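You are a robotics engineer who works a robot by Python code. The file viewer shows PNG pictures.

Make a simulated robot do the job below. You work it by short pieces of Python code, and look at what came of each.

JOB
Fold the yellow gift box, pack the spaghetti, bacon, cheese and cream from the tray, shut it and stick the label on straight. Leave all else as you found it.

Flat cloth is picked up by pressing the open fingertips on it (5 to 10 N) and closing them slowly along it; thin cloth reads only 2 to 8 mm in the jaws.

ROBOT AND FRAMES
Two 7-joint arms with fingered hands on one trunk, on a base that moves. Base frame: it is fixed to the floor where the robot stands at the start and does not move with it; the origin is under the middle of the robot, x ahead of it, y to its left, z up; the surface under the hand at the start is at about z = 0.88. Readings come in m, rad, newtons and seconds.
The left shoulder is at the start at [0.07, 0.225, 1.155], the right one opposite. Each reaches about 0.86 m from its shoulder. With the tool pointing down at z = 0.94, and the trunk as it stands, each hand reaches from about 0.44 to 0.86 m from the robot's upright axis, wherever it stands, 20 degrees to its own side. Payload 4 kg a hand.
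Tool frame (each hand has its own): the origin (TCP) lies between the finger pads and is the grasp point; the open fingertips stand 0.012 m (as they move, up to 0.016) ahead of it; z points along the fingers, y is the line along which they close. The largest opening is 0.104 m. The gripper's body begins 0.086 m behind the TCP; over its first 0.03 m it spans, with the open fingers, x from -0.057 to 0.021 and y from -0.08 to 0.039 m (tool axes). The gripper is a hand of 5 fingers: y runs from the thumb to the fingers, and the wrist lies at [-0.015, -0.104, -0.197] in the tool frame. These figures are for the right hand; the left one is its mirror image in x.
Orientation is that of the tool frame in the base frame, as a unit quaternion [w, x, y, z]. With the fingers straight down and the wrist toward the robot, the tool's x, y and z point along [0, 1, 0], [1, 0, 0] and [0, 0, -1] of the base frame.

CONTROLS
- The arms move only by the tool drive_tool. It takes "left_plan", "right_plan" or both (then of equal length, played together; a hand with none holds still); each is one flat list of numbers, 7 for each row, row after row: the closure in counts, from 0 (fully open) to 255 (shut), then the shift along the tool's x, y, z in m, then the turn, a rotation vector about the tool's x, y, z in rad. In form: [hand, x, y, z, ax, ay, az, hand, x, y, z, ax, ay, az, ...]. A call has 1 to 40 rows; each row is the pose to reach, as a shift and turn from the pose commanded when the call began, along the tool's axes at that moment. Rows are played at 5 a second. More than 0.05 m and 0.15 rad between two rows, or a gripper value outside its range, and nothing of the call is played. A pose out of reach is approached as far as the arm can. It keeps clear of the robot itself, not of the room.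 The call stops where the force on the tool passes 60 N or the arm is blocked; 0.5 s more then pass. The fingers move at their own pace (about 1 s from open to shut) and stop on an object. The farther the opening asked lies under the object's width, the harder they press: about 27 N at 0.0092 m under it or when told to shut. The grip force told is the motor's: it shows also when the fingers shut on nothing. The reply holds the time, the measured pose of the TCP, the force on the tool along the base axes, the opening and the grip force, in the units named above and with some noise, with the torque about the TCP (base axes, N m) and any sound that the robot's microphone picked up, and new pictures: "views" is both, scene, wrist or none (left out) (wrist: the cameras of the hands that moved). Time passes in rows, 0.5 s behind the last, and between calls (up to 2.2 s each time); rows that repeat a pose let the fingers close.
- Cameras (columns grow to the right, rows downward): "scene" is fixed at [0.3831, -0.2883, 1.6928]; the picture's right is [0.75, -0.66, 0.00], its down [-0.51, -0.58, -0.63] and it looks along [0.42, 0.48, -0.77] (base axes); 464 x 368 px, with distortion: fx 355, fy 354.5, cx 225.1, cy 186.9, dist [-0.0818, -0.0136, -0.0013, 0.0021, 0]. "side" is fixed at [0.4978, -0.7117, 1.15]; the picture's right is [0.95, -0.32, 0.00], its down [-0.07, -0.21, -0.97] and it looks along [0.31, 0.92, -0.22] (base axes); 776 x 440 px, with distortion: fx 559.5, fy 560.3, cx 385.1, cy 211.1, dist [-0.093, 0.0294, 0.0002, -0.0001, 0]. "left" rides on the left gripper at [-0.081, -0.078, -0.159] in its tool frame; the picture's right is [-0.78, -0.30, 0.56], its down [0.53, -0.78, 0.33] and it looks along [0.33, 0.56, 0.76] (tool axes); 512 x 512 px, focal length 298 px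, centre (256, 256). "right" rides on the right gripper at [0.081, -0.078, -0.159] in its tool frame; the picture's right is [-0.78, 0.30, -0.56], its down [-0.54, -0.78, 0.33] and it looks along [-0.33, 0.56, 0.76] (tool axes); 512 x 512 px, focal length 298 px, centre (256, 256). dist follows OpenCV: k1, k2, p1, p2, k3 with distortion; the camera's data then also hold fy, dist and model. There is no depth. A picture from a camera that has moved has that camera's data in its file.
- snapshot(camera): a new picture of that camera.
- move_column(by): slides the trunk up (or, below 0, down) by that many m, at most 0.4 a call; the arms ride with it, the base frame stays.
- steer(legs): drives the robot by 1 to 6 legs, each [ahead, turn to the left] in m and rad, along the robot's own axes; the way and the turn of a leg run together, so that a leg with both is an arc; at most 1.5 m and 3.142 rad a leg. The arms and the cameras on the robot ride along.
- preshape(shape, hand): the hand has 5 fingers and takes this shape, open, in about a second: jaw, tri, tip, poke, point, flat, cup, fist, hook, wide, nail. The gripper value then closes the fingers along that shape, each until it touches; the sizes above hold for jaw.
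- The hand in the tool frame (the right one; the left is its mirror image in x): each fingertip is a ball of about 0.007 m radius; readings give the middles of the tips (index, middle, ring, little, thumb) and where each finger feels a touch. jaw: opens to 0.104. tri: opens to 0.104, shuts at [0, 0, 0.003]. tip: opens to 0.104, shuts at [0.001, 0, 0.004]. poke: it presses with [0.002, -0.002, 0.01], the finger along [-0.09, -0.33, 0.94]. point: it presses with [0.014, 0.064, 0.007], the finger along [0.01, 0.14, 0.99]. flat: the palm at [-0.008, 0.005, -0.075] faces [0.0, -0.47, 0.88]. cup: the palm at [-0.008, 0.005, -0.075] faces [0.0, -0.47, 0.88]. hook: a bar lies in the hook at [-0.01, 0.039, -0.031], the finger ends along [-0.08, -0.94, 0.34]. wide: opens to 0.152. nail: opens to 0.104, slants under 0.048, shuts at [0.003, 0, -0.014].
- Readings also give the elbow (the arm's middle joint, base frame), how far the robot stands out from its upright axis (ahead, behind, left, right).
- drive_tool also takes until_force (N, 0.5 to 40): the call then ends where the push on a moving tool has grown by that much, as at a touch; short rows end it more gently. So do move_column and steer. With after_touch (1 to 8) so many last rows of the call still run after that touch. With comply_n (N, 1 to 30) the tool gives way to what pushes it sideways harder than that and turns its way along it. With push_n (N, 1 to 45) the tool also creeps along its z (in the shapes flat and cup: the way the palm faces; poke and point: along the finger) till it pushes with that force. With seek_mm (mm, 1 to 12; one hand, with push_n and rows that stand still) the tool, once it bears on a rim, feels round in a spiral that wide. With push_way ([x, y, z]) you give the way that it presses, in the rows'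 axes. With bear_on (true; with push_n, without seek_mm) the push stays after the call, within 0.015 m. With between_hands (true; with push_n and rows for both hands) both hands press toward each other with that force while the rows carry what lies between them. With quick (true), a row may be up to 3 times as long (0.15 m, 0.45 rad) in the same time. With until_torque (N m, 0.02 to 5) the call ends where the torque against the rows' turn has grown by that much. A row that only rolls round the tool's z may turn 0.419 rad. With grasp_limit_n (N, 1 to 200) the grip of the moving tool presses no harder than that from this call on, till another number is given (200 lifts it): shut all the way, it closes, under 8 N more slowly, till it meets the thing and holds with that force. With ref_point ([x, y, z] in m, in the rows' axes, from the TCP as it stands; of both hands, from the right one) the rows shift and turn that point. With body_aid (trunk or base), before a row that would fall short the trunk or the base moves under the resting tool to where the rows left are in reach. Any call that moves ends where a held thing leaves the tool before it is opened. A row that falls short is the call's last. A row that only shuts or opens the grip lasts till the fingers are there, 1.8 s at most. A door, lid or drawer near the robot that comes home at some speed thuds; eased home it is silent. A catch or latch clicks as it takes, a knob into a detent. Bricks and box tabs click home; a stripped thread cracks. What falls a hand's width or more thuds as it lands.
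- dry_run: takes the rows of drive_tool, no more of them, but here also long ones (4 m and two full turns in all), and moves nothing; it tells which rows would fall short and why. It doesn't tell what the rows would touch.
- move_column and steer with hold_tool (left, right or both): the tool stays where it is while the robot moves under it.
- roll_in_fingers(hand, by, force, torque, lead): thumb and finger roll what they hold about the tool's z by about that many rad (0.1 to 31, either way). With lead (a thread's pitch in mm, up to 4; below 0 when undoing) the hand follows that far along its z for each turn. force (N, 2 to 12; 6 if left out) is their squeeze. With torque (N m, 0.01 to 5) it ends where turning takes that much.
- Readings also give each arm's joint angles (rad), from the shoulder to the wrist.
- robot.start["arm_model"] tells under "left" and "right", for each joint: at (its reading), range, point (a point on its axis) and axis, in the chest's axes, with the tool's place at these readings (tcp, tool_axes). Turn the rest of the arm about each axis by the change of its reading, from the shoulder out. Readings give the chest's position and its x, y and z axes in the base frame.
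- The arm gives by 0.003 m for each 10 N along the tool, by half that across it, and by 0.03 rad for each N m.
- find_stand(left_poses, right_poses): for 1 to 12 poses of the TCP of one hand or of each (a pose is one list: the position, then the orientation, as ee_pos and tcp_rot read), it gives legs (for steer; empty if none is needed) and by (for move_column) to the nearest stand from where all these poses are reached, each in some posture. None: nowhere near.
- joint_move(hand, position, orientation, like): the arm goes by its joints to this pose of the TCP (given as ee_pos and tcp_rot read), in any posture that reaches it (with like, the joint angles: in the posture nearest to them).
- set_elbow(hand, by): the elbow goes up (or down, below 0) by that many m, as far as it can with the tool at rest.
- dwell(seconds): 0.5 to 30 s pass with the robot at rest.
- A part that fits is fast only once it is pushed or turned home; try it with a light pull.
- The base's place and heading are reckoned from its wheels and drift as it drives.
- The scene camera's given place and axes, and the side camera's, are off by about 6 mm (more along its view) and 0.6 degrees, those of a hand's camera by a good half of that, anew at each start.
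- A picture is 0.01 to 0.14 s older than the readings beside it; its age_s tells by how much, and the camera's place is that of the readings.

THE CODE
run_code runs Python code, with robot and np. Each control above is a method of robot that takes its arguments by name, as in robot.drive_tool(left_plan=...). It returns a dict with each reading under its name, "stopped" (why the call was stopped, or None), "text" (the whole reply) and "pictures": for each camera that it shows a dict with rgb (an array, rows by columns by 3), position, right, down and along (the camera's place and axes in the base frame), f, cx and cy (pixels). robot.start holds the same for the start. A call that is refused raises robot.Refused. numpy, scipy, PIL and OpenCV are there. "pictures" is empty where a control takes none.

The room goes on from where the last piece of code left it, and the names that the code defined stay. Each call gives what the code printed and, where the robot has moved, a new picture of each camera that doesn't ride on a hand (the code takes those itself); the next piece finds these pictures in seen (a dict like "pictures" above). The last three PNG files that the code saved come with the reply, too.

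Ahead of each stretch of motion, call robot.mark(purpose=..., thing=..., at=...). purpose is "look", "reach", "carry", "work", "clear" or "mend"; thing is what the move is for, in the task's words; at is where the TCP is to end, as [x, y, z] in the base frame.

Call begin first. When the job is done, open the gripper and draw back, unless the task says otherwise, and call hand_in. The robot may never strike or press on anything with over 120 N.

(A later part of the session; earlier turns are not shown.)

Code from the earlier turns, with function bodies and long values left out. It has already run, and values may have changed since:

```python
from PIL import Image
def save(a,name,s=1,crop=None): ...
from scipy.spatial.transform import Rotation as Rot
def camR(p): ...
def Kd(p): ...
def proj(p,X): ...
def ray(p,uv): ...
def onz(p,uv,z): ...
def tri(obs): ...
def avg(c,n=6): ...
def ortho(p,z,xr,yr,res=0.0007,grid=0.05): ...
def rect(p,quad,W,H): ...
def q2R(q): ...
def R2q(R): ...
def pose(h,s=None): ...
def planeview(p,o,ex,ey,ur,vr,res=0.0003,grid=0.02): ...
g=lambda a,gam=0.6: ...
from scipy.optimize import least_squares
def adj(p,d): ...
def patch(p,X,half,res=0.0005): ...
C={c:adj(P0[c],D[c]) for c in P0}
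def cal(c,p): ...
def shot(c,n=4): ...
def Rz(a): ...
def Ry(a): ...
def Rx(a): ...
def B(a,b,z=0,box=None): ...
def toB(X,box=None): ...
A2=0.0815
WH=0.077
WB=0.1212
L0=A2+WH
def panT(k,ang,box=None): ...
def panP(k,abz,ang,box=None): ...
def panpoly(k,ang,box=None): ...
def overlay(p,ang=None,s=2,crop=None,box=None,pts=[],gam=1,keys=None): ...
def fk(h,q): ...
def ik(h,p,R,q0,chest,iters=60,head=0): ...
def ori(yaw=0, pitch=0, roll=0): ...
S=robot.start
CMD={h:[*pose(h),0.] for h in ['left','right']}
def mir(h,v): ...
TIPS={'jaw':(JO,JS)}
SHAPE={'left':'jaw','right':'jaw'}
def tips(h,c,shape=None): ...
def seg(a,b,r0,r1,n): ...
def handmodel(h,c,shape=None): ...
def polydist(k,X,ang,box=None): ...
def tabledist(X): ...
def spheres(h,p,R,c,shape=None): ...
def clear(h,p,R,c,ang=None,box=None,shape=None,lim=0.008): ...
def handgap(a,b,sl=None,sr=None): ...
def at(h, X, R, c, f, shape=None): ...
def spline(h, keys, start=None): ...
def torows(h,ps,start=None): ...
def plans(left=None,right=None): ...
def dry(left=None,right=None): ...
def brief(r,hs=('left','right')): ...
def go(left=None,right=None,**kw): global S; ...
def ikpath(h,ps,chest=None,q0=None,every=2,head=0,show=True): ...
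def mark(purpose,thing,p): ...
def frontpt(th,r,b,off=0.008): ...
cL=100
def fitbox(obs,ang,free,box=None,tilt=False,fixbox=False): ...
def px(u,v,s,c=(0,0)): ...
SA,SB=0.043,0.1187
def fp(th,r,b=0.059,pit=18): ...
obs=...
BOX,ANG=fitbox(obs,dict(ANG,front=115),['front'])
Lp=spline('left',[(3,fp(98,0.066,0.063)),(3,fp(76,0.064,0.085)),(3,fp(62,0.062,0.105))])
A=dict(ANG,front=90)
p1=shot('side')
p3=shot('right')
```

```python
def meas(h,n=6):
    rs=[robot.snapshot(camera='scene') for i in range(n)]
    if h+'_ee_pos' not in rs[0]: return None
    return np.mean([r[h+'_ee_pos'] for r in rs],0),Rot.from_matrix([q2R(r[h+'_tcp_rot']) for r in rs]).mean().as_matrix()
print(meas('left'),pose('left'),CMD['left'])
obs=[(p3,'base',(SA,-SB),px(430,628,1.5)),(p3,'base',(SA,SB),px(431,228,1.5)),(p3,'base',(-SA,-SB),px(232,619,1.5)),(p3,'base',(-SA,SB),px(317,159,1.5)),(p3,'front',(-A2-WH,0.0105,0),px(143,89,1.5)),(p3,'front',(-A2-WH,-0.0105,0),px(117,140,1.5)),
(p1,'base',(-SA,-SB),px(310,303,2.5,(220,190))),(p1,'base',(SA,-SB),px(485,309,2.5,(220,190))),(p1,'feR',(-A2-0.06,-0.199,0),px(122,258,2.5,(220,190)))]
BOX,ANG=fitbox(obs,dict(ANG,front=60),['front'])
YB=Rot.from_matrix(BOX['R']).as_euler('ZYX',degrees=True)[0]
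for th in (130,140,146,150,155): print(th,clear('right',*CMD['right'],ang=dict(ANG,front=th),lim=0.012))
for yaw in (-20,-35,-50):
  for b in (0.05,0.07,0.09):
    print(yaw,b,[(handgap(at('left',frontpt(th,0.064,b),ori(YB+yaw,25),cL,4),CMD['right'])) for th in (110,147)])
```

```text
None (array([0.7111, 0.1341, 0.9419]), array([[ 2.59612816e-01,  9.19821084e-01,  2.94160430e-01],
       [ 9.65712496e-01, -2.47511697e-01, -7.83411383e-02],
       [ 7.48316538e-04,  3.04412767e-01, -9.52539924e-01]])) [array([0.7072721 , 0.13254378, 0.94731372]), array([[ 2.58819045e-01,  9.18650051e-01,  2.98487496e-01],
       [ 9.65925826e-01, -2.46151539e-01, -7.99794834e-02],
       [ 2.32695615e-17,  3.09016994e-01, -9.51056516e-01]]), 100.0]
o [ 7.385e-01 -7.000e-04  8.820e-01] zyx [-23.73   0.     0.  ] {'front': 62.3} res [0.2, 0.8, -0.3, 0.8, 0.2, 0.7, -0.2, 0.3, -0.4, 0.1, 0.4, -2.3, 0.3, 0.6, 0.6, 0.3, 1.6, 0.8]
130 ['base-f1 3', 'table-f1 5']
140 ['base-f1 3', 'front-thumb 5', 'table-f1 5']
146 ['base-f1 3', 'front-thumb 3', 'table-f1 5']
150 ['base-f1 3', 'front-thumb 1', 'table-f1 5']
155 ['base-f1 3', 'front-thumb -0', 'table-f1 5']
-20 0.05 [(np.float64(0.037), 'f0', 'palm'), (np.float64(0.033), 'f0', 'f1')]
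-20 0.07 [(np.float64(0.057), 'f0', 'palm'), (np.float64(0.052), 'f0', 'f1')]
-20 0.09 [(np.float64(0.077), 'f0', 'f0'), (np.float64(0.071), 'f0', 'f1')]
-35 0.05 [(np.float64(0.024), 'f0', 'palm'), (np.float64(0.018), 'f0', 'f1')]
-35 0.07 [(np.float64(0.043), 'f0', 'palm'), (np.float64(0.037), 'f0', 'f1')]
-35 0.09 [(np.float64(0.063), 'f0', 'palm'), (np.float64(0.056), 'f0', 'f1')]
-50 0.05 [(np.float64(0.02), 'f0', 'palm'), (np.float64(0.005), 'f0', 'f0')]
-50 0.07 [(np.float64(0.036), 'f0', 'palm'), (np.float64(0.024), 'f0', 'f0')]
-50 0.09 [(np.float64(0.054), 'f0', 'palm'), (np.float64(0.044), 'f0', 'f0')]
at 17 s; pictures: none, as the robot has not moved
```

```python
CMD['left'][0]=CMD['left'][0]-np.array([-0.0043,-0.0001,0.0077])*0.85
def go(left=None,right=None,hs=None,**kw):
    global S
    r=robot.drive_tool(**plans(left,right),**kw); S=r
    for h,ps in (('left',left),('right',right)):
        if ps:
            CMD[h]=list(ps[-1]); p,R=pose(h)
            e=p-CMD[h][0]; a=Rot.from_matrix(R.T@CMD[h][1]).magnitude()
            print(h,'err mm',np.round(e*1000,1),'rad %.3f'%a)
            if r['stopped'] or 'push_n' in kw:
                f=np.array(r[h+'_ft_force']); fz=R[:,2]*(f@R[:,2])
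                CMD[h]=[p-fz*0.0003-(f-fz)*0.00015,R if (r['stopped'] or a>0.03) else ps[-1][1],ps[-1][2]]; print(h,'resynced')
    brief(r,hs or ('left','right')); return r
def fp(th,r,b,yaw,pit): return at('left',frontpt(th,r,b,0.008),ori(YB+yaw,pit),cL,4)
Lp=spline('left',[(3,fp(76,0.064,0.088,-5,22)),(2,fp(94,0.065,0.078,-16,24)),(2,fp(112,0.064,0.075,-22,25)),(2,fp(130,0.063,0.075,-22,25)),(4,fp(147,0.062,0.075,-22,25))])
mark('work','yellow gift box: bend the front wall past upright',Lp[-1][0])
r=go(Lp+[Lp[-1]]*3)
p3=shot('right');p1=shot('side')
save(overlay(p3,dict(ANG,front=147),1.5),'a.png')
print(toB(pose('left')[0]+pose('left')[1]@np.array(r['left_fingertips'][4])))
Lp=spline('left',[(3,fp(125,0.063,0.075,-22,25)),(2,fp(103,0.064,0.075,-20,24)),(3,fp(78,0.064,0.072,-12,22))])
mark('clear','yellow gift box: let the front wall spring back',Lp[-1][0])
r=go(Lp+[Lp[-1]])
p3=shot('right');p1=shot('side')
save(overlay(p3,dict(ANG,front=90),1.5),'b.png');save(overlay(p1,dict(ANG,front=90),2.5,(220,190,720,400)),'c.png')
```

```text
left err mm [-3.3  0.4  6.3] rad 0.017
time: 20.6
left_ee_pos: [0.7584, 0.0574, 0.9474]
left_ft_force: [-9.9, 4.7, 8.1]
left_mean force: [-8.93, 4.17, 8.91]
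left_finger_gap: 0.063
left_grasp_force: 0.0
left_touch: [-, -, -, -, [0.0055, -0.0439, 0.0112]]
left_joint angles: [1.29, 0.379, -1.213, 0.946, 1.649, -0.616, -0.497]
right_ee_pos: [0.7202, -0.0536, 0.8954]
right_ft_force: [3.1, -4.6, 28.4]
right_mean force: [1.73, -4.28, 27.0]
right_still pressing with: 28
right_finger_gap: 0.0119
right_grasp_force: 0.1
right_touch: [-, -, -, -, [0.0029, -0.016, 0.0111]]
right_joint angles: [1.361, 0.26, -1.333, 0.819, 1.559, -0.925, -0.428]
left joints allow a turn about the tool's z of: [0.524, 0.0]
robot x, y, heading: [0.0014, -0.0022, 0.0]
chest position: [-0.006, -0.0, 1.1535]
[-0.03869302  0.07454622  0.04633392]
left err mm [-1.   0.2  1. ] rad 0.004
time: 22.6
left_ee_pos: [0.7012, 0.0861, 0.9608]
left_ft_force: [0.6, -0.3, 0.9]
left_finger_gap: 0.0651
left_grasp_force: 0.1
left_joint angles: [1.351, 0.63, -1.389, 1.433, 1.147, -0.59, 0.286]
right_ee_pos: [0.7229, -0.0539, 0.8955]
right_ft_force: [1.5, -4.5, 28.8]
right_still pressing with: 28
right_finger_gap: 0.0143
right_grasp_force: 0.0
right_touch: [-, -, -, -, [0.0037, -0.0171, 0.0111]]
right_joint angles: [1.361, 0.26, -1.332, 0.82, 1.56, -0.927, -0.426]
left joints allow a turn about the tool's z of: [0.0, -2.618]
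robot x, y, heading: [0.0014, -0.0022, 0.0]
chest position: [-0.0035, -0.001, 1.1555]
at 23 s; pictures: scene, side, a.png, b.png, c.png
```

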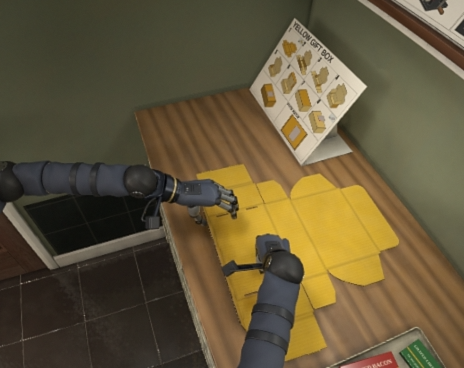

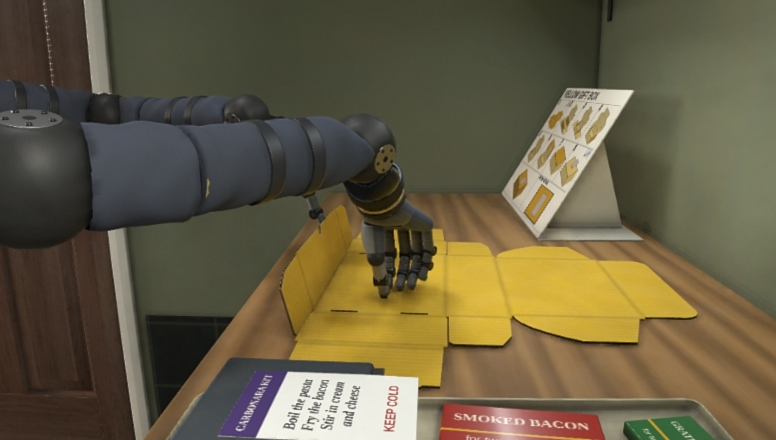

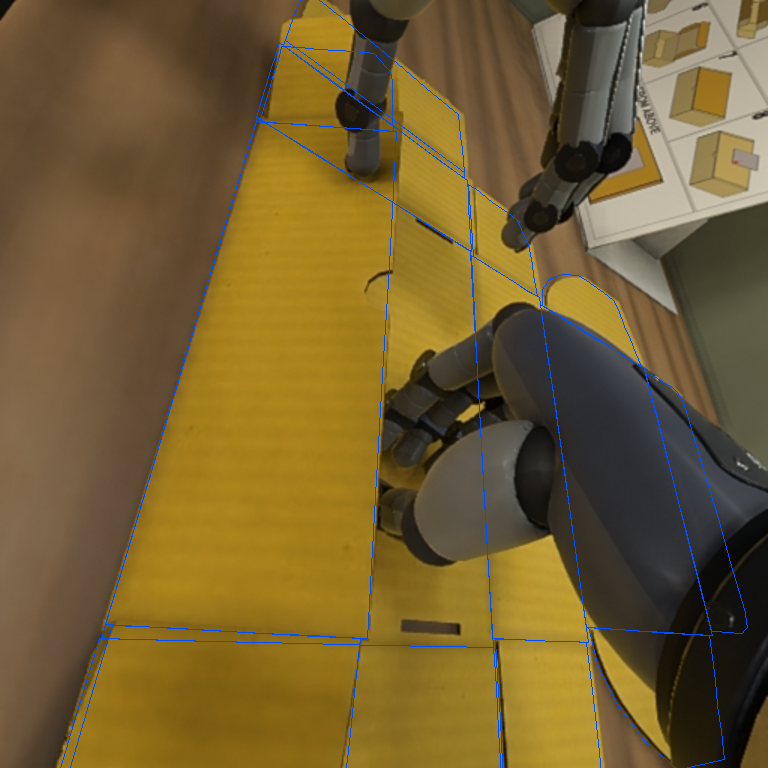

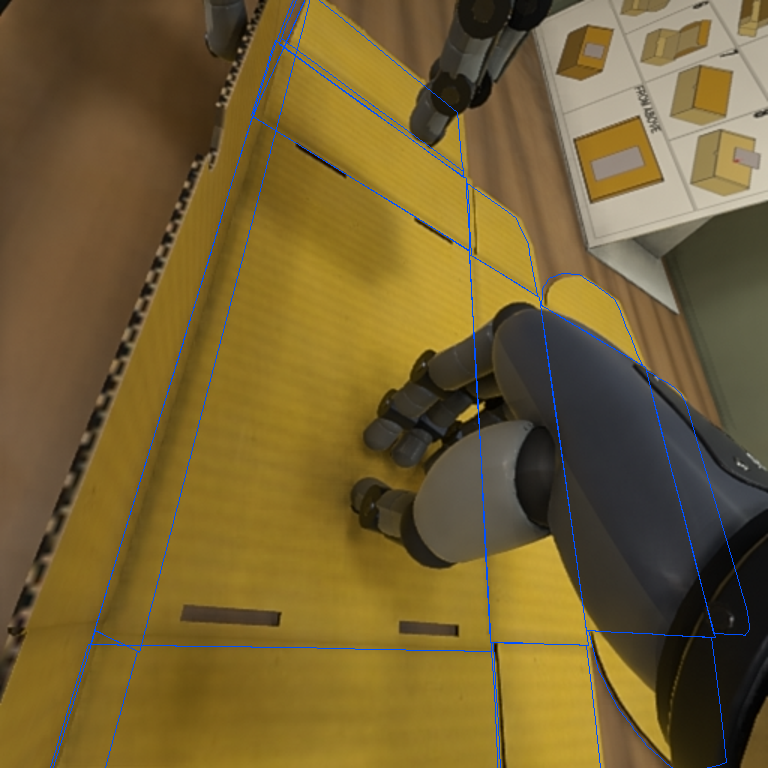

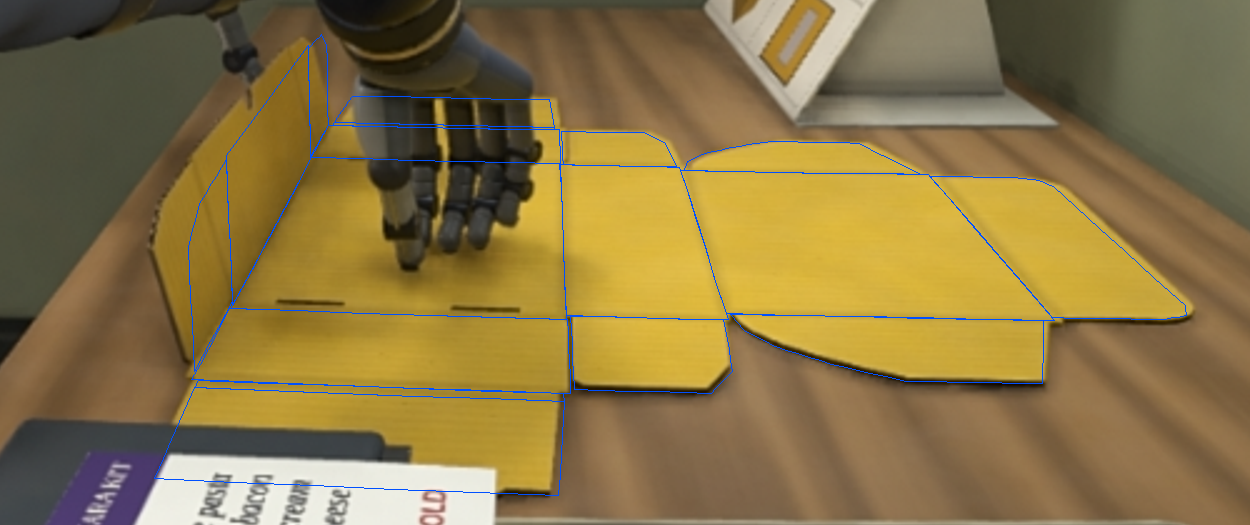

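```python
obs=[(p3,'base',(SA,-SB),px(429,629,1.5)),(p3,'base',(SA,SB),px(433,230,1.5)),(p3,'base',(-SA,-SB),px(231,616,1.5)),(p3,'base',(-SA,SB),px(321,161,1.5)),(p3,'front',(-A2-WH,-WB,0),px(14,632,1.5)),
(p1,'base',(-SA,-SB),px(311,302,2.5,(220,190))),(p1,'base',(SA,-SB),px(485,309,2.5,(220,190))),(p1,'feR',(-A2-0.06,-0.199,0),px(151,248,2.5,(220,190)))]
BOX,ANG=fitbox(obs,dict(ANG,front=75),['front'])
YB=Rot.from_matrix(BOX['R']).as_euler('ZYX',degrees=True)[0]
def earpt(k,e,wall,w=0.056,h=0.054,off=0.0085):
    s=1 if k[-1]=='L' else -1; f=-1 if k[0]=='f' else 1
    a=dict(ANG); a[k]=e; a['front' if f<0 else 'back']=wall
    return panP(k,[f*(A2+h),s*(WB+w),-off],a),a
def ep(e,wall,yaw,pit=15,**k):
    X,a=earpt('feL',e,wall,**k); return at('left',X,ori(YB+yaw,pit),cL,4),a
W0=ANG['front']
ks=[(4,ep(-2,W0-4,-8,18,w=0.02,off=0.014)),(3,ep(0,W0,-8,16,off=0.012)),(3,ep(28,W0+8,-10)),(2,ep(55,W0+8,-12)),(2,ep(82,W0+3,-15)),(2,ep(108,W0-3,-18)),(4,ep(133,W0-7,-20))]
for n,(p,a) in ks: print(clear('left',*p,ang=a),handgap(p,CMD['right']))
Lp=spline('left',[(n,p) for n,(p,a) in ks])
ikpath('left',Lp,every=5)
mark('work','yellow gift box: fold the left front ear in',Lp[-1][0])
r=go(Lp+[Lp[-1]]*2)
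p3=shot('right');p1=shot('side');p2=shot('left')
A=ks[-1][1][1]
save(overlay(p3,A,2,(0,0,400,300)),'a.png');save(overlay(p2,A,1.5),'b.png')
```

```text
o [7.403e-01 3.000e-04 8.820e-01] zyx [-24.22   0.     0.  ] {'front': 76.6} res [-0.1, 0.9, -0.7, 0.7, -0.1, 1.9, -1.3, -0.1, -0.3, -1.3, 0.3, 0.3, 0.8, -0.1, 2.5, -0.2]
['feL-thumb 6'] (np.float64(0.141), 'f0', 'f0')
['feL-thumb 4'] (np.float64(0.175), 'f0', 'f0')
['feL-thumb 0'] (np.float64(0.166), 'f0', 'f0')
['feL-thumb 0'] (np.float64(0.149), 'f0', 'f1')
['feL-thumb 1'] (np.float64(0.125), 'f0', 'f1')
['feL-thumb 1'] (np.float64(0.098), 'f0', 'f1')
['feL-thumb 0'] (np.float64(0.074), 'f0', 'f0')
0 [ 1.34  0.64 -1.37  1.41  1.16 -0.6   0.26] e0 a0 elb [0.34 0.4  1.1 ]
5 [ 1.36  0.65 -1.35  1.18  1.46 -0.66 -0.1 ] e0 a0 elb [0.33 0.41 1.1 ]
10 [ 1.39  0.4  -1.26  0.75  1.62 -0.76 -0.43] e0 a0 elb [0.37 0.34 1.11]
15 [ 1.39  0.33 -1.22  0.79  1.61 -0.8  -0.46] e0 a0 elb [0.38 0.31 1.11]
19 [ 1.37  0.38 -1.22  0.94  1.55 -0.8  -0.37] e0 a0 elb [0.37 0.33 1.1 ]
left err mm [0.9 0.6 0.9] rad 0.005
time: 27.3
left_ee_pos: [0.7528, 0.0796, 0.9622]
left_ft_force: [0.8, 0.9, 0.6]
left_mean force: [0.25, 0.25, 0.01]
left_finger_gap: 0.0636
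left_grasp_force: 0.1
left_touch: [-, -, -, -, [-0.0066, -0.0427, 0.0044]]
left_joint angles: [1.401, 0.389, -1.299, 0.935, 1.613, -0.778, -0.37]
right_ee_pos: [0.7216, -0.0545, 0.8953]
right_ft_force: [0.0, -3.5, 26.4]
right_mean force: [0.52, -3.71, 27.34]
right_still pressing with: 28
right_finger_gap: 0.0139
right_grasp_force: 0.1
right_touch: [-, -, -, -, [0.0031, -0.0166, 0.0123]]
right_joint angles: [1.363, 0.262, -1.333, 0.826, 1.559, -0.929, -0.421]
left joints allow a turn about the tool's z of: [0.524, -1.92]
robot x, y, heading: [0.0014, -0.0022, 0.0]
chest position: [-0.0032, -0.0007, 1.1545]
at 27 s; pictures: scene, side, a.png, b.png
```

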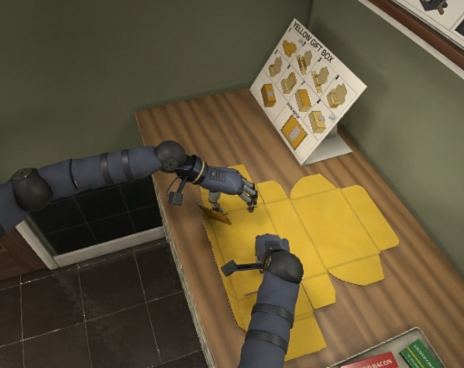

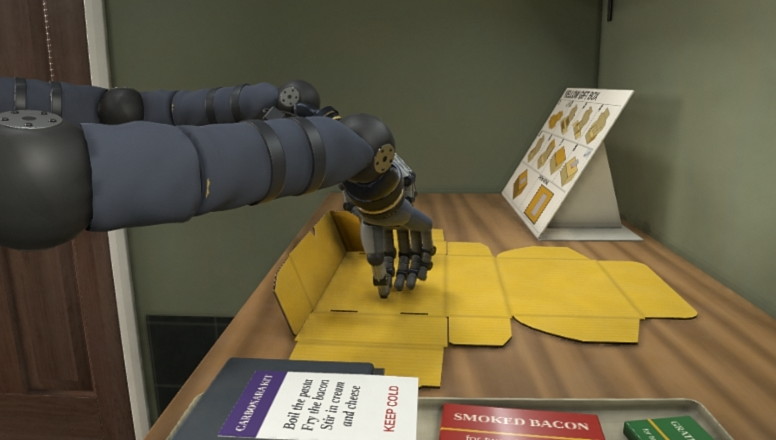

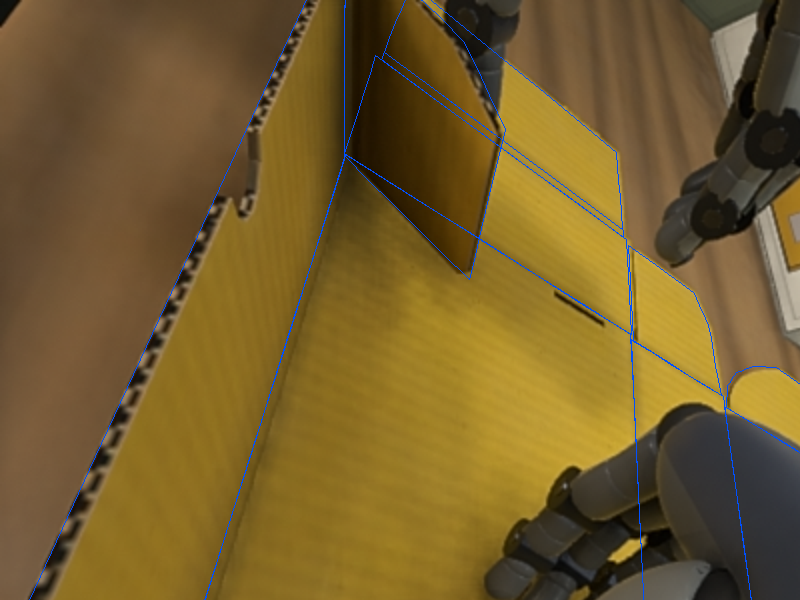

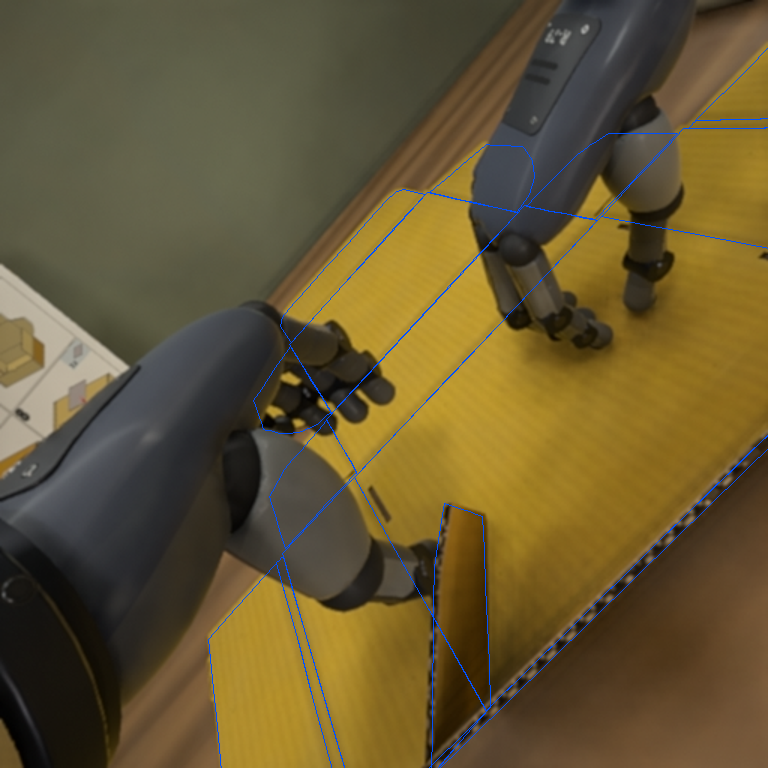

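```python
a=Image.fromarray(g(C['side']['rgb'],0.8)).crop((150,330,776,440)).resize((626*2,220),Image.BICUBIC)
b=Image.fromarray(g(C['right']['rgb'],0.6)).crop((220,330,430,512)).resize((210*4,182*4),Image.BICUBIC)
im=Image.new('RGB',(1252,950));im.paste(a,(0,0));im.paste(b,(0,222));im.save('a.png')
print(tri([(C['side'],(255,370.5)),(C['right'],px(677,762,2))]))
print(tri([(C['side'],(218,436)),(C['right'],px(752,862,2))]))
for uv in [(1245,982),(985,1103)]: print('tray rim',np.round(toB(onz(C['scene'],px(*uv,3),0.895)),3),np.round(onz(C['scene'],px(*uv,3),0.895),3))
```

```text
(array([ 0.52307074, -0.34932345,  0.96018114]), [array([ 1.6, -0.8]), array([-0.3,  1.1])])
(array([ 0.49427706, -0.41880319,  0.95925111]), [array([ 1.7, -0.6]), array([-0.1,  1. ])])
tray rim [ 0.283 -0.315  0.013] [ 0.869 -0.403  0.895]
tray rim [ 0.053 -0.328  0.013] [ 0.655 -0.32   0.895]
at 27 s; pictures: a.png
```

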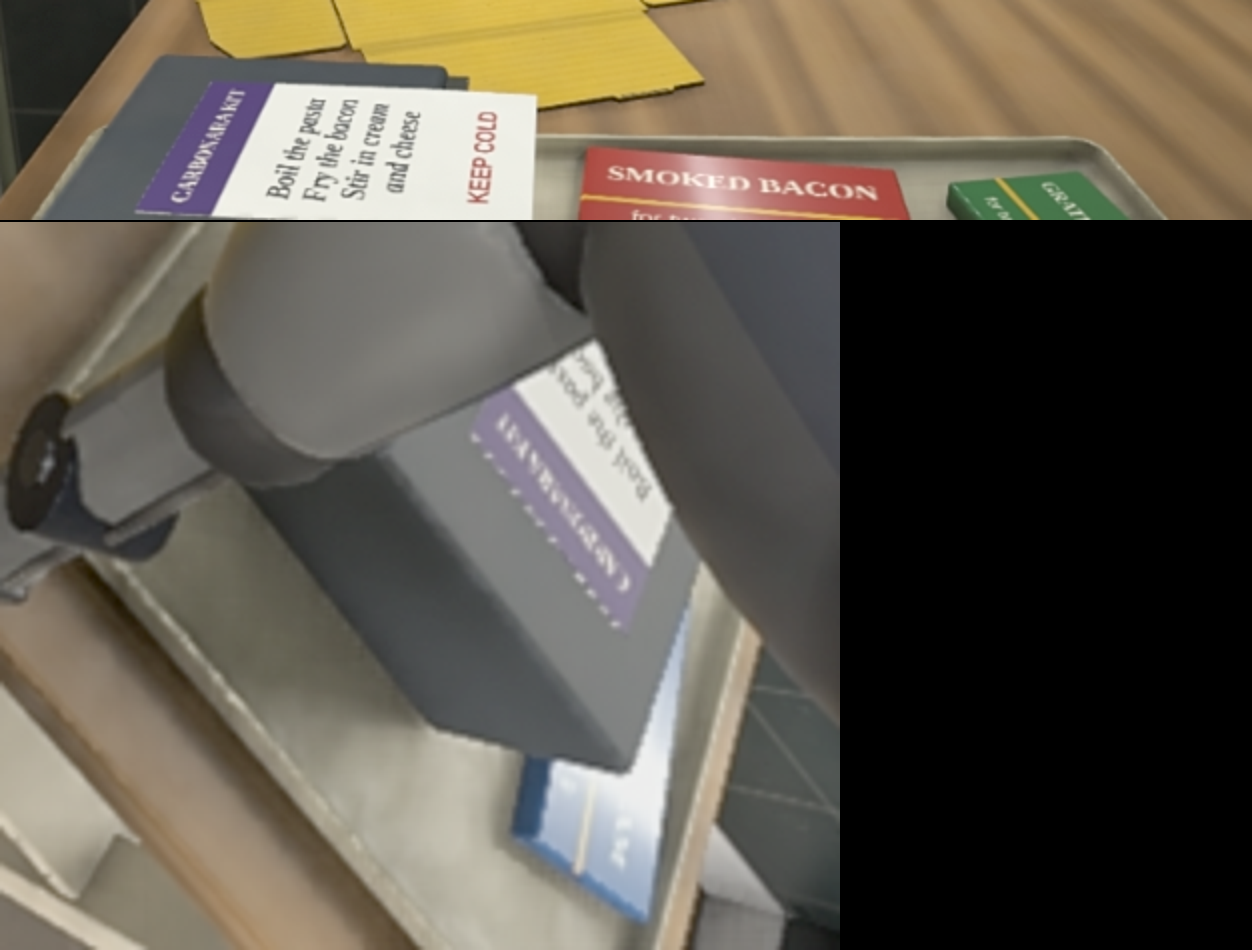

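```python
def wallgrip(r,b,c,th=None,roll=0):
    th=th or ANG['front']
    return (frontpt(th,r,b,0),ori(YB,90-th),c)
p0=CMD['left']
Lp=spline('left',[(4,ep(100,W0,-15,h=0.072)[0]),(3,ep(80,W0,-10,h=0.10,w=0.045)[0]),(9,wallgrip(0.112,-0.045,120))])
R0=CMD['right']
Rp=[tuple(R0)]*3+spline('right',[(4,(R0[0]+[-0.005,-0.012,0.055],R0[1],215)),(9,(np.array([0.645,-0.27,1.03]),ori(58,0),100))])
A=dict(ANG,feL=75)
for i in range(4,16): print(i,clear('left',*Lp[i],ang=A),clear('right',*Rp[i],ang=A),handgap(Lp[i],Rp[i]))
ch=np.array([0.15,0,1.155])
ikpath('left',[Lp[-1],wallgrip(0.05,-0.055,255)],chest=ch,every=1)
FT=np.array([-0.011,0.106,-0.02])
ikpath('right',[at('right',B(0.2,b,0.02),ori(YB+85,5),0,FT) for b in (-0.22,-0.11)]+[at('right',B(A2+0.11*np.cos(t),-0.11,0.11*np.sin(t)+0.01),ori(YB+85,5),0,FT) for t in np.radians([45,90,135])],chest=ch,every=1)
mark('reach','yellow gift box: front wall, to tip the blank up',Lp[-1][0])
r=go(Lp,Rp)
print(S['stands out'])
```

```text
4 ['feL-thumb 4'] [] (np.float64(0.122), 'f0', 'f1')
5 [] [] (np.float64(0.133), 'f0', 'f1')
6 [] [] (np.float64(0.14), 'f0', 'f0')
7 [] [] (np.float64(0.143), 'f0', 'f0')
8 [] [] (np.float64(0.148), 'f0', 'f0')
9 [] [] (np.float64(0.153), 'f0', 'f0')
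10 [] [] (np.float64(0.16), 'f0', 'f0')
11 [] [] (np.float64(0.167), 'f0', 'f0')
12 [] [] (np.float64(0.176), 'f0', 'f0')
13 [] [] (np.float64(0.183), 'f0', 'f0')
14 [] [] (np.float64(0.19), 'f0', 'f0')
15 [] [] (np.float64(0.193), 'f0', 'f0')
0 [ 1.46  0.57 -1.45  2.25  0.7  -1.4   1.28] e0 a0 elb [0.51 0.39 1.13]
1 [ 1.34  0.52 -1.54  2.18  0.52 -1.33  1.31] e0 a0 elb [0.51 0.37 1.09]
0 [ 1.14  0.93 -1.1   1.04  1.95 -1.18 -1.15] e0 a0 elb [ 0.42 -0.48  1.07]
1 [ 1.19  0.72 -1.12  1.    1.82 -1.11 -0.99] e0 a0 elb [ 0.46 -0.43  1.07]
2 [ 1.24  0.85 -1.1   1.3   1.78 -1.15 -0.75] e0 a0 elb [ 0.44 -0.46  1.09]
3 [ 1.23  1.   -1.09  1.69  1.73 -1.12 -0.48] e0 a0 elb [ 0.4  -0.49  1.1 ]
4 [ 1.13  1.12 -1.12  2.    1.6  -0.98 -0.28] e0 a0 elb [ 0.37 -0.51  1.09]
left err mm [ 3.8  1.6 -2.9] rad 0.007
right err mm [  2.9   0.7 -21.4] rad 0.006
time: 31.0
left_ee_pos: [0.6276, 0.0049, 0.988]
left_ft_force: [-0.7, 0.2, -0.2]
left_finger_gap: 0.0549
left_grasp_force: 0.1
left_joint angles: [1.532, 0.482, -1.517, 1.689, 0.855, -1.026, 0.965]
right_ee_pos: [0.6479, -0.2693, 1.0086]
right_ft_force: [0.7, 0.0, -0.1]
right_finger_gap: 0.0636
right_grasp_force: 0.1
right_joint angles: [1.461, 0.796, -1.196, 1.169, 1.784, -1.302, -0.681]
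left joints allow a turn about the tool's z of: [2.269, -2.618]
right joints allow a turn about the tool's z of: [3.142, -0.873]
robot x, y, heading: [0.0014, -0.0022, 0.0]
chest position: [-0.0, -0.0013, 1.1564]
[0.715, 0.27, 0.424, 0.521]
at 31 s; pictures: scene, side
```

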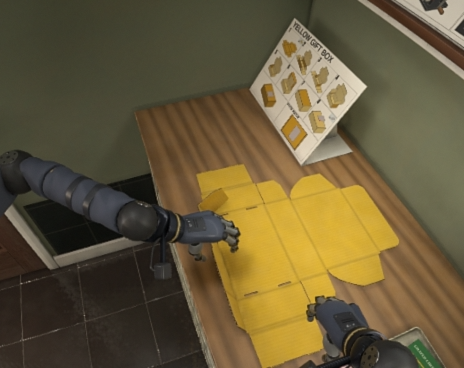

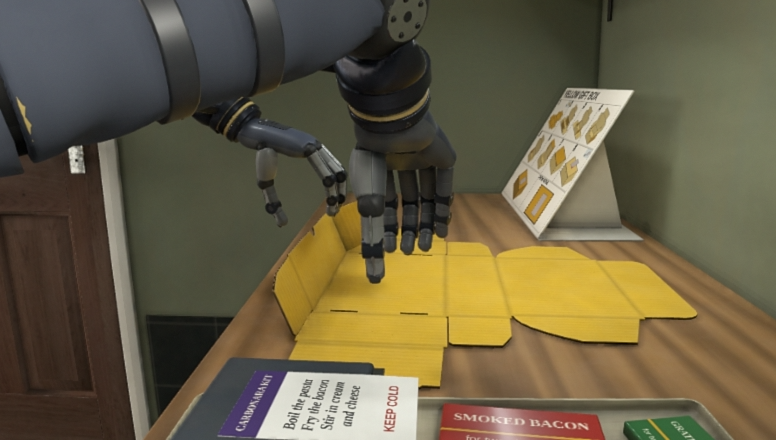

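```python
def sync(h,c=None):
    p,R=pose(h); CMD[h]=[p,R,CMD[h][2] if c is None else c]
sync('left');sync('right')
mark('reach','yellow gift box: back wall and lid',CMD['right'][0]+[0.15,0,0])
r=robot.steer(legs=[[0.15,0.0]],hold_tool='left'); S=r; brief(r)
r=robot.preshape(shape='flat',hand='right'); S=r; print(r['text'])
sync('left');sync('right',0)
p2=shot('left');p3=shot('right');p1=shot('side')
A=dict(ANG,feL=72)
save(overlay(p2,A,1.5),'a.png');save(overlay(p3,A,1.5),'b.png')
```

```text
time: 34.5
left_ee_pos: [0.6261, 0.0045, 0.9875]
left_ft_force: [0.1, -0.2, -0.4]
left_finger_gap: 0.0549
left_grasp_force: 0.1
left_joint angles: [1.525, 0.576, -1.518, 2.232, 0.721, -1.344, 1.311]
right_ee_pos: [0.796, -0.2684, 1.0098]
right_ft_force: [1.0, 0.3, 0.6]
right_finger_gap: 0.0638
right_grasp_force: 0.1
right_joint angles: [1.463, 0.794, -1.197, 1.168, 1.784, -1.304, -0.679]
robot x, y, heading: [0.1512, 0.0011, -0.002]
chest position: [0.1487, 0.0003, 1.1558]
time: 35.5
left_ee_pos: [0.6264, 0.0044, 0.9872]
left_tcp_rot: [0.094, 0.835, 0.538, 0.063]
left_ft_force: [-0.7, 0.1, -0.7]
left_torque: [-0.02, 0.02, 0.0]
left_finger_gap: 0.0549
left_grasp_force: 0.1
left_shape: jaw
left_fingertips: [[-0.0057, 0.0346, 0.0044], [0.0115, 0.0351, 0.0043], [0.0262, 0.0347, -0.0007], [0.0425, 0.0371, -0.012], [-0.0002, -0.0351, 0.0027]]
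left_joint angles: [1.525, 0.576, -1.518, 2.232, 0.721, -1.344, 1.311]
left_elbow: [0.5091, 0.3877, 1.1399]
right_ee_pos: [0.7964, -0.2683, 1.0095]
right_tcp_rot: [-0.003, 0.276, 0.961, 0.0]
right_ft_force: [0.7, 0.6, -0.1]
right_torque: [0.02, 0.0, 0.04]
right_finger_gap: 0.096
right_grasp_force: 0.1
right_shape: flat
right_fingertips: [[0.0102, 0.0936, -0.0219], [-0.0103, 0.103, -0.0175], [-0.0322, 0.0898, -0.0162], [-0.0532, 0.0717, -0.0297], [0.0448, 0.0537, -0.0458]]
right_joint angles: [1.463, 0.794, -1.197, 1.168, 1.784, -1.304, -0.679]
right_elbow: [0.4612, -0.4479, 1.135]
trunk travel left (down, up): [-0.651, 0.289]
robot x, y, heading: [0.1511, 0.0011, -0.002]
stands out: [0.741, 0.27, 0.45, 0.52]
chest position: [0.1491, 0.0003, 1.1558]
chest axes: [[1.0, 0.0002, -0.0002], [-0.0002, 1.0, 0.0], [0.0002, 0.0, 1.0]]
at 35 s; pictures: scene, side, a.png, b.png
```

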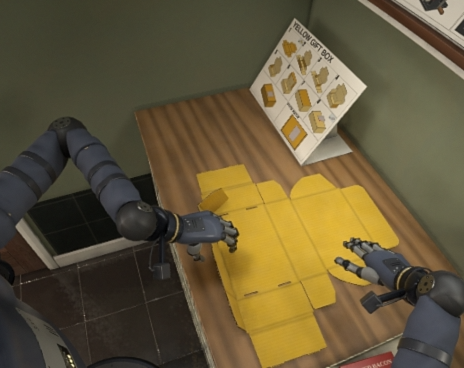

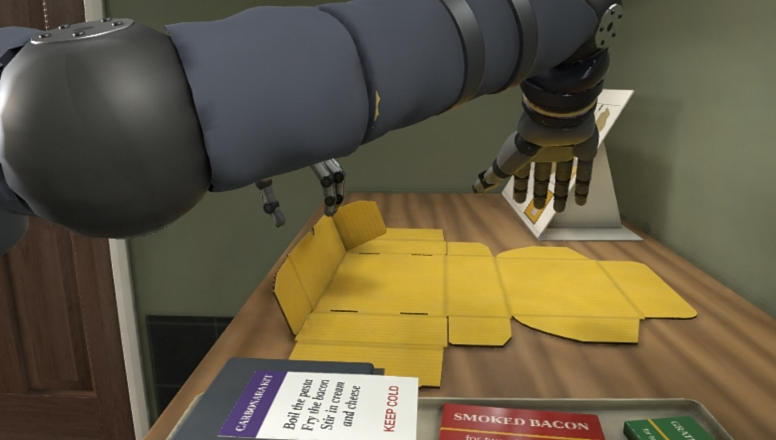

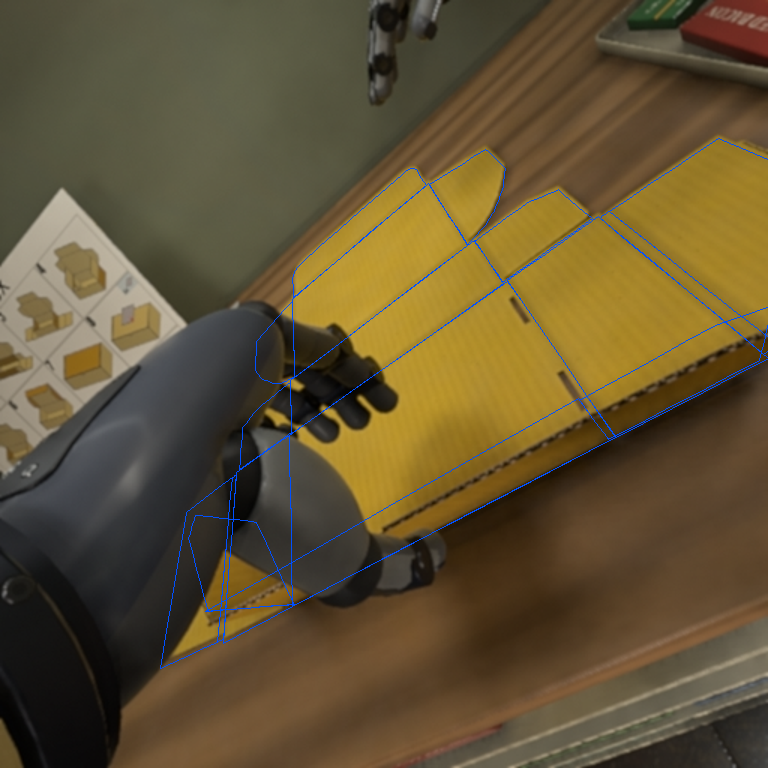

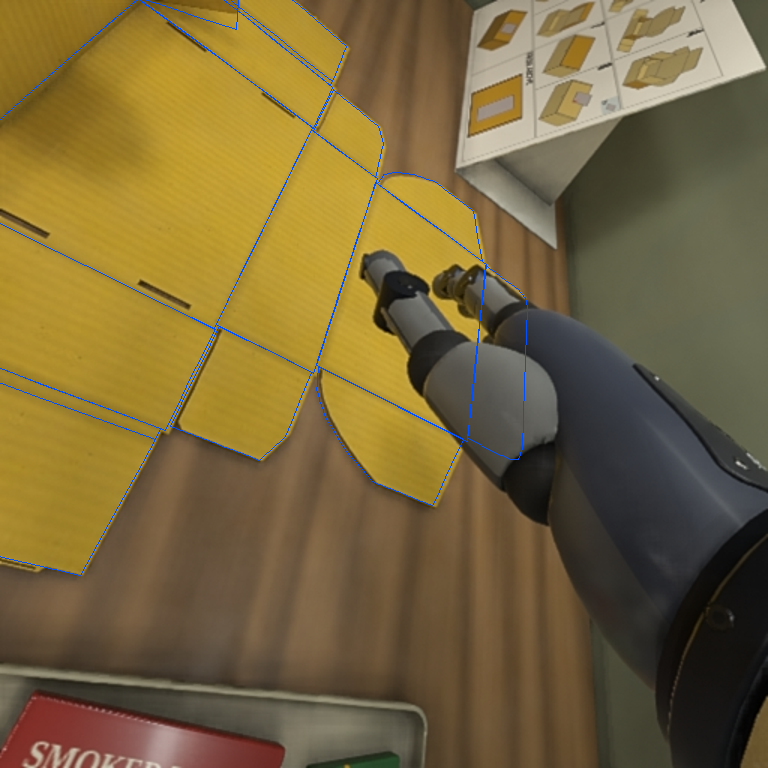

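```python
TIPS['flat']=(np.array(S['right_fingertips']),)*2; SHAPE['right']='flat'
def lineres(p,k,e0,e1,uv,a,b):
    X=panP(k,[list(e0)+[0],list(e1)+[0]],a,b); n=np.cross(X[0]-p['position'],X[1]-p['position']); n/=np.linalg.norm(n)
    return p['f']*(ray(p,uv)@n)
def fitbox(obs,ang,free,box=None,tilt=False,fixbox=False):
    box=box or BOX
    def mk(v):
        b=dict(o=box['o']+[v[0],v[1],v[3] if tilt else 0],R=Rz(v[2])@box['R']@(Rx(v[4])@Ry(v[5]) if tilt else np.eye(3)))
        if fixbox: b=box
        a=dict(ang); a.update({k:v[6+i] for i,k in enumerate(free)}); return b,a
    def res(v):
        b,a=mk(v); o=[]
        for p,k,pt,uv in obs:
            if np.ndim(pt)==2: o.append([lineres(p,k,pt[0],pt[1],uv,a,b)])
            else: o.append(proj(p,panP(k,[pt[0],pt[1],pt[2] if len(pt)>2 else 0.001],a,b))-np.array(uv))
        return np.concatenate(o+[v[:6]*1e-3])
    so=least_squares(res,np.r_[np.zeros(6),[ang[k] for k in free]],x_scale=[.001,.001,1,.001,1,1]+[1]*len(free))
    b,a=mk(so.x); print('o',np.round(b['o'],4).tolist(),'zyx',np.round(Rot.from_matrix(b['R']).as_euler('ZYX',degrees=True),2).tolist(),{k:round(float(a[k]),1) for k in free},'res',np.round(so.fun[:-6],1).tolist())
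    return b,{k:float(x) for k,x in a.items()}
def yawof(b=None): return Rot.from_matrix((b or BOX)['R']).as_euler('ZYX',degrees=True)[0]
FTOP=((-A2-WH,-WB),(-A2-WH,WB))
obs=[(p2,'front',FTOP,px(385,528,1.5)),(p2,'front',FTOP,px(760,339,1.5)),(p2,'base',(SA,-SB),px(519,310,1.5)),(p2,'base',(-SA,-SB),px(572,391,1.5)),(p3,'base',(SA,-SB),px(164,294,1.5)),(p3,'base',(SA,SB),px(278,104,1.5)),(p3,'base',(-SA,SB),px(186,36,1.5)),(p3,'inR',(0.076,-0.286),px(81,572,1.5)),
(p1,'feL',(-A2-0.002,0.199,0),(386,231.5))]
BOX,ANG=fitbox(obs,dict(ANG,feL=72),['front','feL']); YB=yawof()
G=wallgrip(0.048,-0.055,255)
Lp=spline('left',[(6,(G[0],G[1],150)),(4,G)])
def rflat(a,b,z,pit,hd=87,roll=0): return at('right',B(a,b,z),ori(YB+hd,pit,roll),0,0)
Rp=spline('right',[(10,rflat(0.178,-0.215,0.035,8))])
print([clear('left',*p) for p in Lp[:7]],[clear('right',*p) for p in Rp[-3:]])
def rolled(deg,b0=0.15):
    r=BOX['R']@Rx(-deg)@BOX['R'].T; c=B(0,b0,0); return r,c
rr,c=rolled(14)
BR=dict(o=c+rr@(BOX['o']-c),R=rr@BOX['R'])
for b,z,pit in [(-0.19,0.025,11),(-0.15,0.016,15),(-0.12,0.014,16),(-0.095,0.014,16)]: print(b,clear('right',*rflat(0.178,b,z,pit),box=BR,lim=0.012))
mark('reach','yellow gift box: pinch the front wall',G[0])
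r=go(Lp,Rp); print(r['left_fingertips'])
```

```text
o [0.7425, 0.0001, 0.882] zyx [-24.73, 0.0, 0.0] {'front': 67.5, 'feL': 57.2} res [2.9, -2.8, -0.9, 1.1, -1.6, 1.0, -0.4, -0.2, -0.0, 0.9, 0.3, 0.5, -0.7, 1.9, 0.0, -0.3]
[[], [], [], [], [], [], []] [[], [], []]
-0.19 []
-0.15 ['table-f2 4']
-0.12 ['table-f2 1']
-0.095 ['inR-cam 8', 'table-f2 1']
left err mm [-2.5 -0.2  3.7] rad 0.006
right err mm [-0.3 -2.4  0.8] rad 0.002
time: 38.8
left_ee_pos: [0.6263, -0.0083, 0.9301]
left_ft_force: [-0.5, -0.5, 0.1]
left_finger_gap: 0.0
left_grasp_force: 26.9
left_touch: [[-0.0071, -0.001, 0.0037], [0.0101, -0.0006, 0.0035], [0.0268, -0.0015, 0.0007], [0.042, -0.0024, -0.0116], [-0.0001, -0.0042, 0.0018]]
left_joint angles: [1.34, 0.572, -1.646, 2.262, 0.276, -1.293, 1.436]
right_ee_pos: [0.7812, -0.3561, 0.8831]
right_ft_force: [0.8, 1.2, 1.0]
right_finger_gap: 0.0002
right_grasp_force: 0.1
right_joint angles: [1.155, 0.901, -1.098, 1.002, 2.004, -1.189, -1.199]
left joints allow a turn about the tool's z of: [1.222, -0.873]
right joints allow a turn about the tool's z of: [3.665, -0.524]
robot x, y, heading: [0.1511, 0.0011, -0.002]
chest position: [0.1484, 0.0004, 1.1553]
[[-0.0073, 0.0034, 0.0041], [0.0099, 0.0039, 0.0037], [0.028, 0.0039, -0.0007], [0.0418, 0.0022, -0.0115], [-0.001, -0.0091, 0.0016]]
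at 39 s; pictures: scene, side
```

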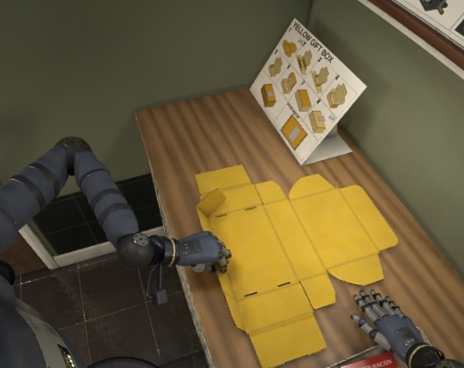

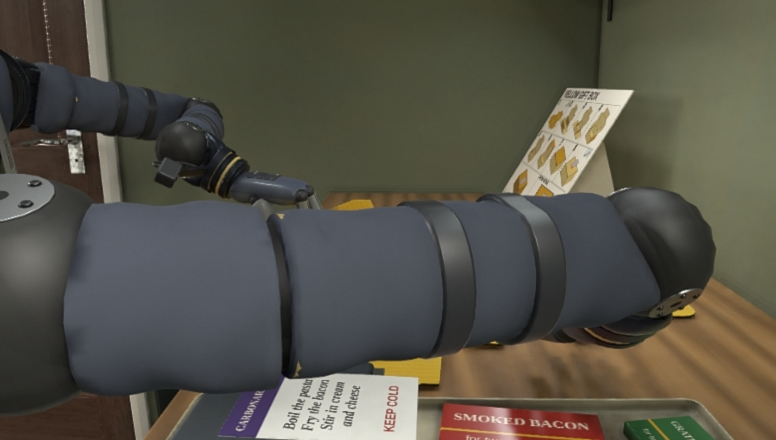

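```python
G0=tuple(CMD['left'])
def Groll(d):
    rr,c=rolled(d); return (c+rr@(G0[0]-c),rr@G0[1],255)
Lp=spline('left',[(7,Groll(14))])
mark('work','yellow gift box: tip the blank to get under the lid',Lp[-1][0])
r=go(Lp+[Lp[-1]])
p3=shot('right');p0=shot('scene');p2=shot('left')
save(overlay(p3,ANG,1.5,box=BR),'a.png');save(overlay(p0,ANG,3,(160,140,440,368),box=BR),'b.png')
```

```text
left err mm [-2.7 -0.4  3.1] rad 0.004
time: 40.6
left_ee_pos: [0.6331, 0.0068, 0.9777]
left_ft_force: [0.6, 0.0, -0.1]
left_finger_gap: 0.0
left_grasp_force: 26.6
left_touch: [[-0.0069, -0.0011, 0.0041], [0.01, -0.002, 0.0031], [0.0268, -0.0026, -0.0003], [0.0409, -0.0046, -0.0119], [-0.0007, -0.0039, 0.0023]]
left_joint angles: [1.372, 0.738, -1.517, 2.297, 0.452, -1.082, 1.492]
right_ee_pos: [0.7813, -0.3559, 0.8832]
right_ft_force: [0.1, 0.0, 0.6]
right_finger_gap: 0.0002
right_grasp_force: 0.0
right_joint angles: [1.155, 0.902, -1.098, 1.002, 2.004, -1.19, -1.197]
left joints allow a turn about the tool's z of: [0.873, -1.745]
robot x, y, heading: [0.1511, 0.0011, -0.002]
chest position: [0.1488, -0.0001, 1.1553]
at 41 s; pictures: scene, side, a.png, b.png
```

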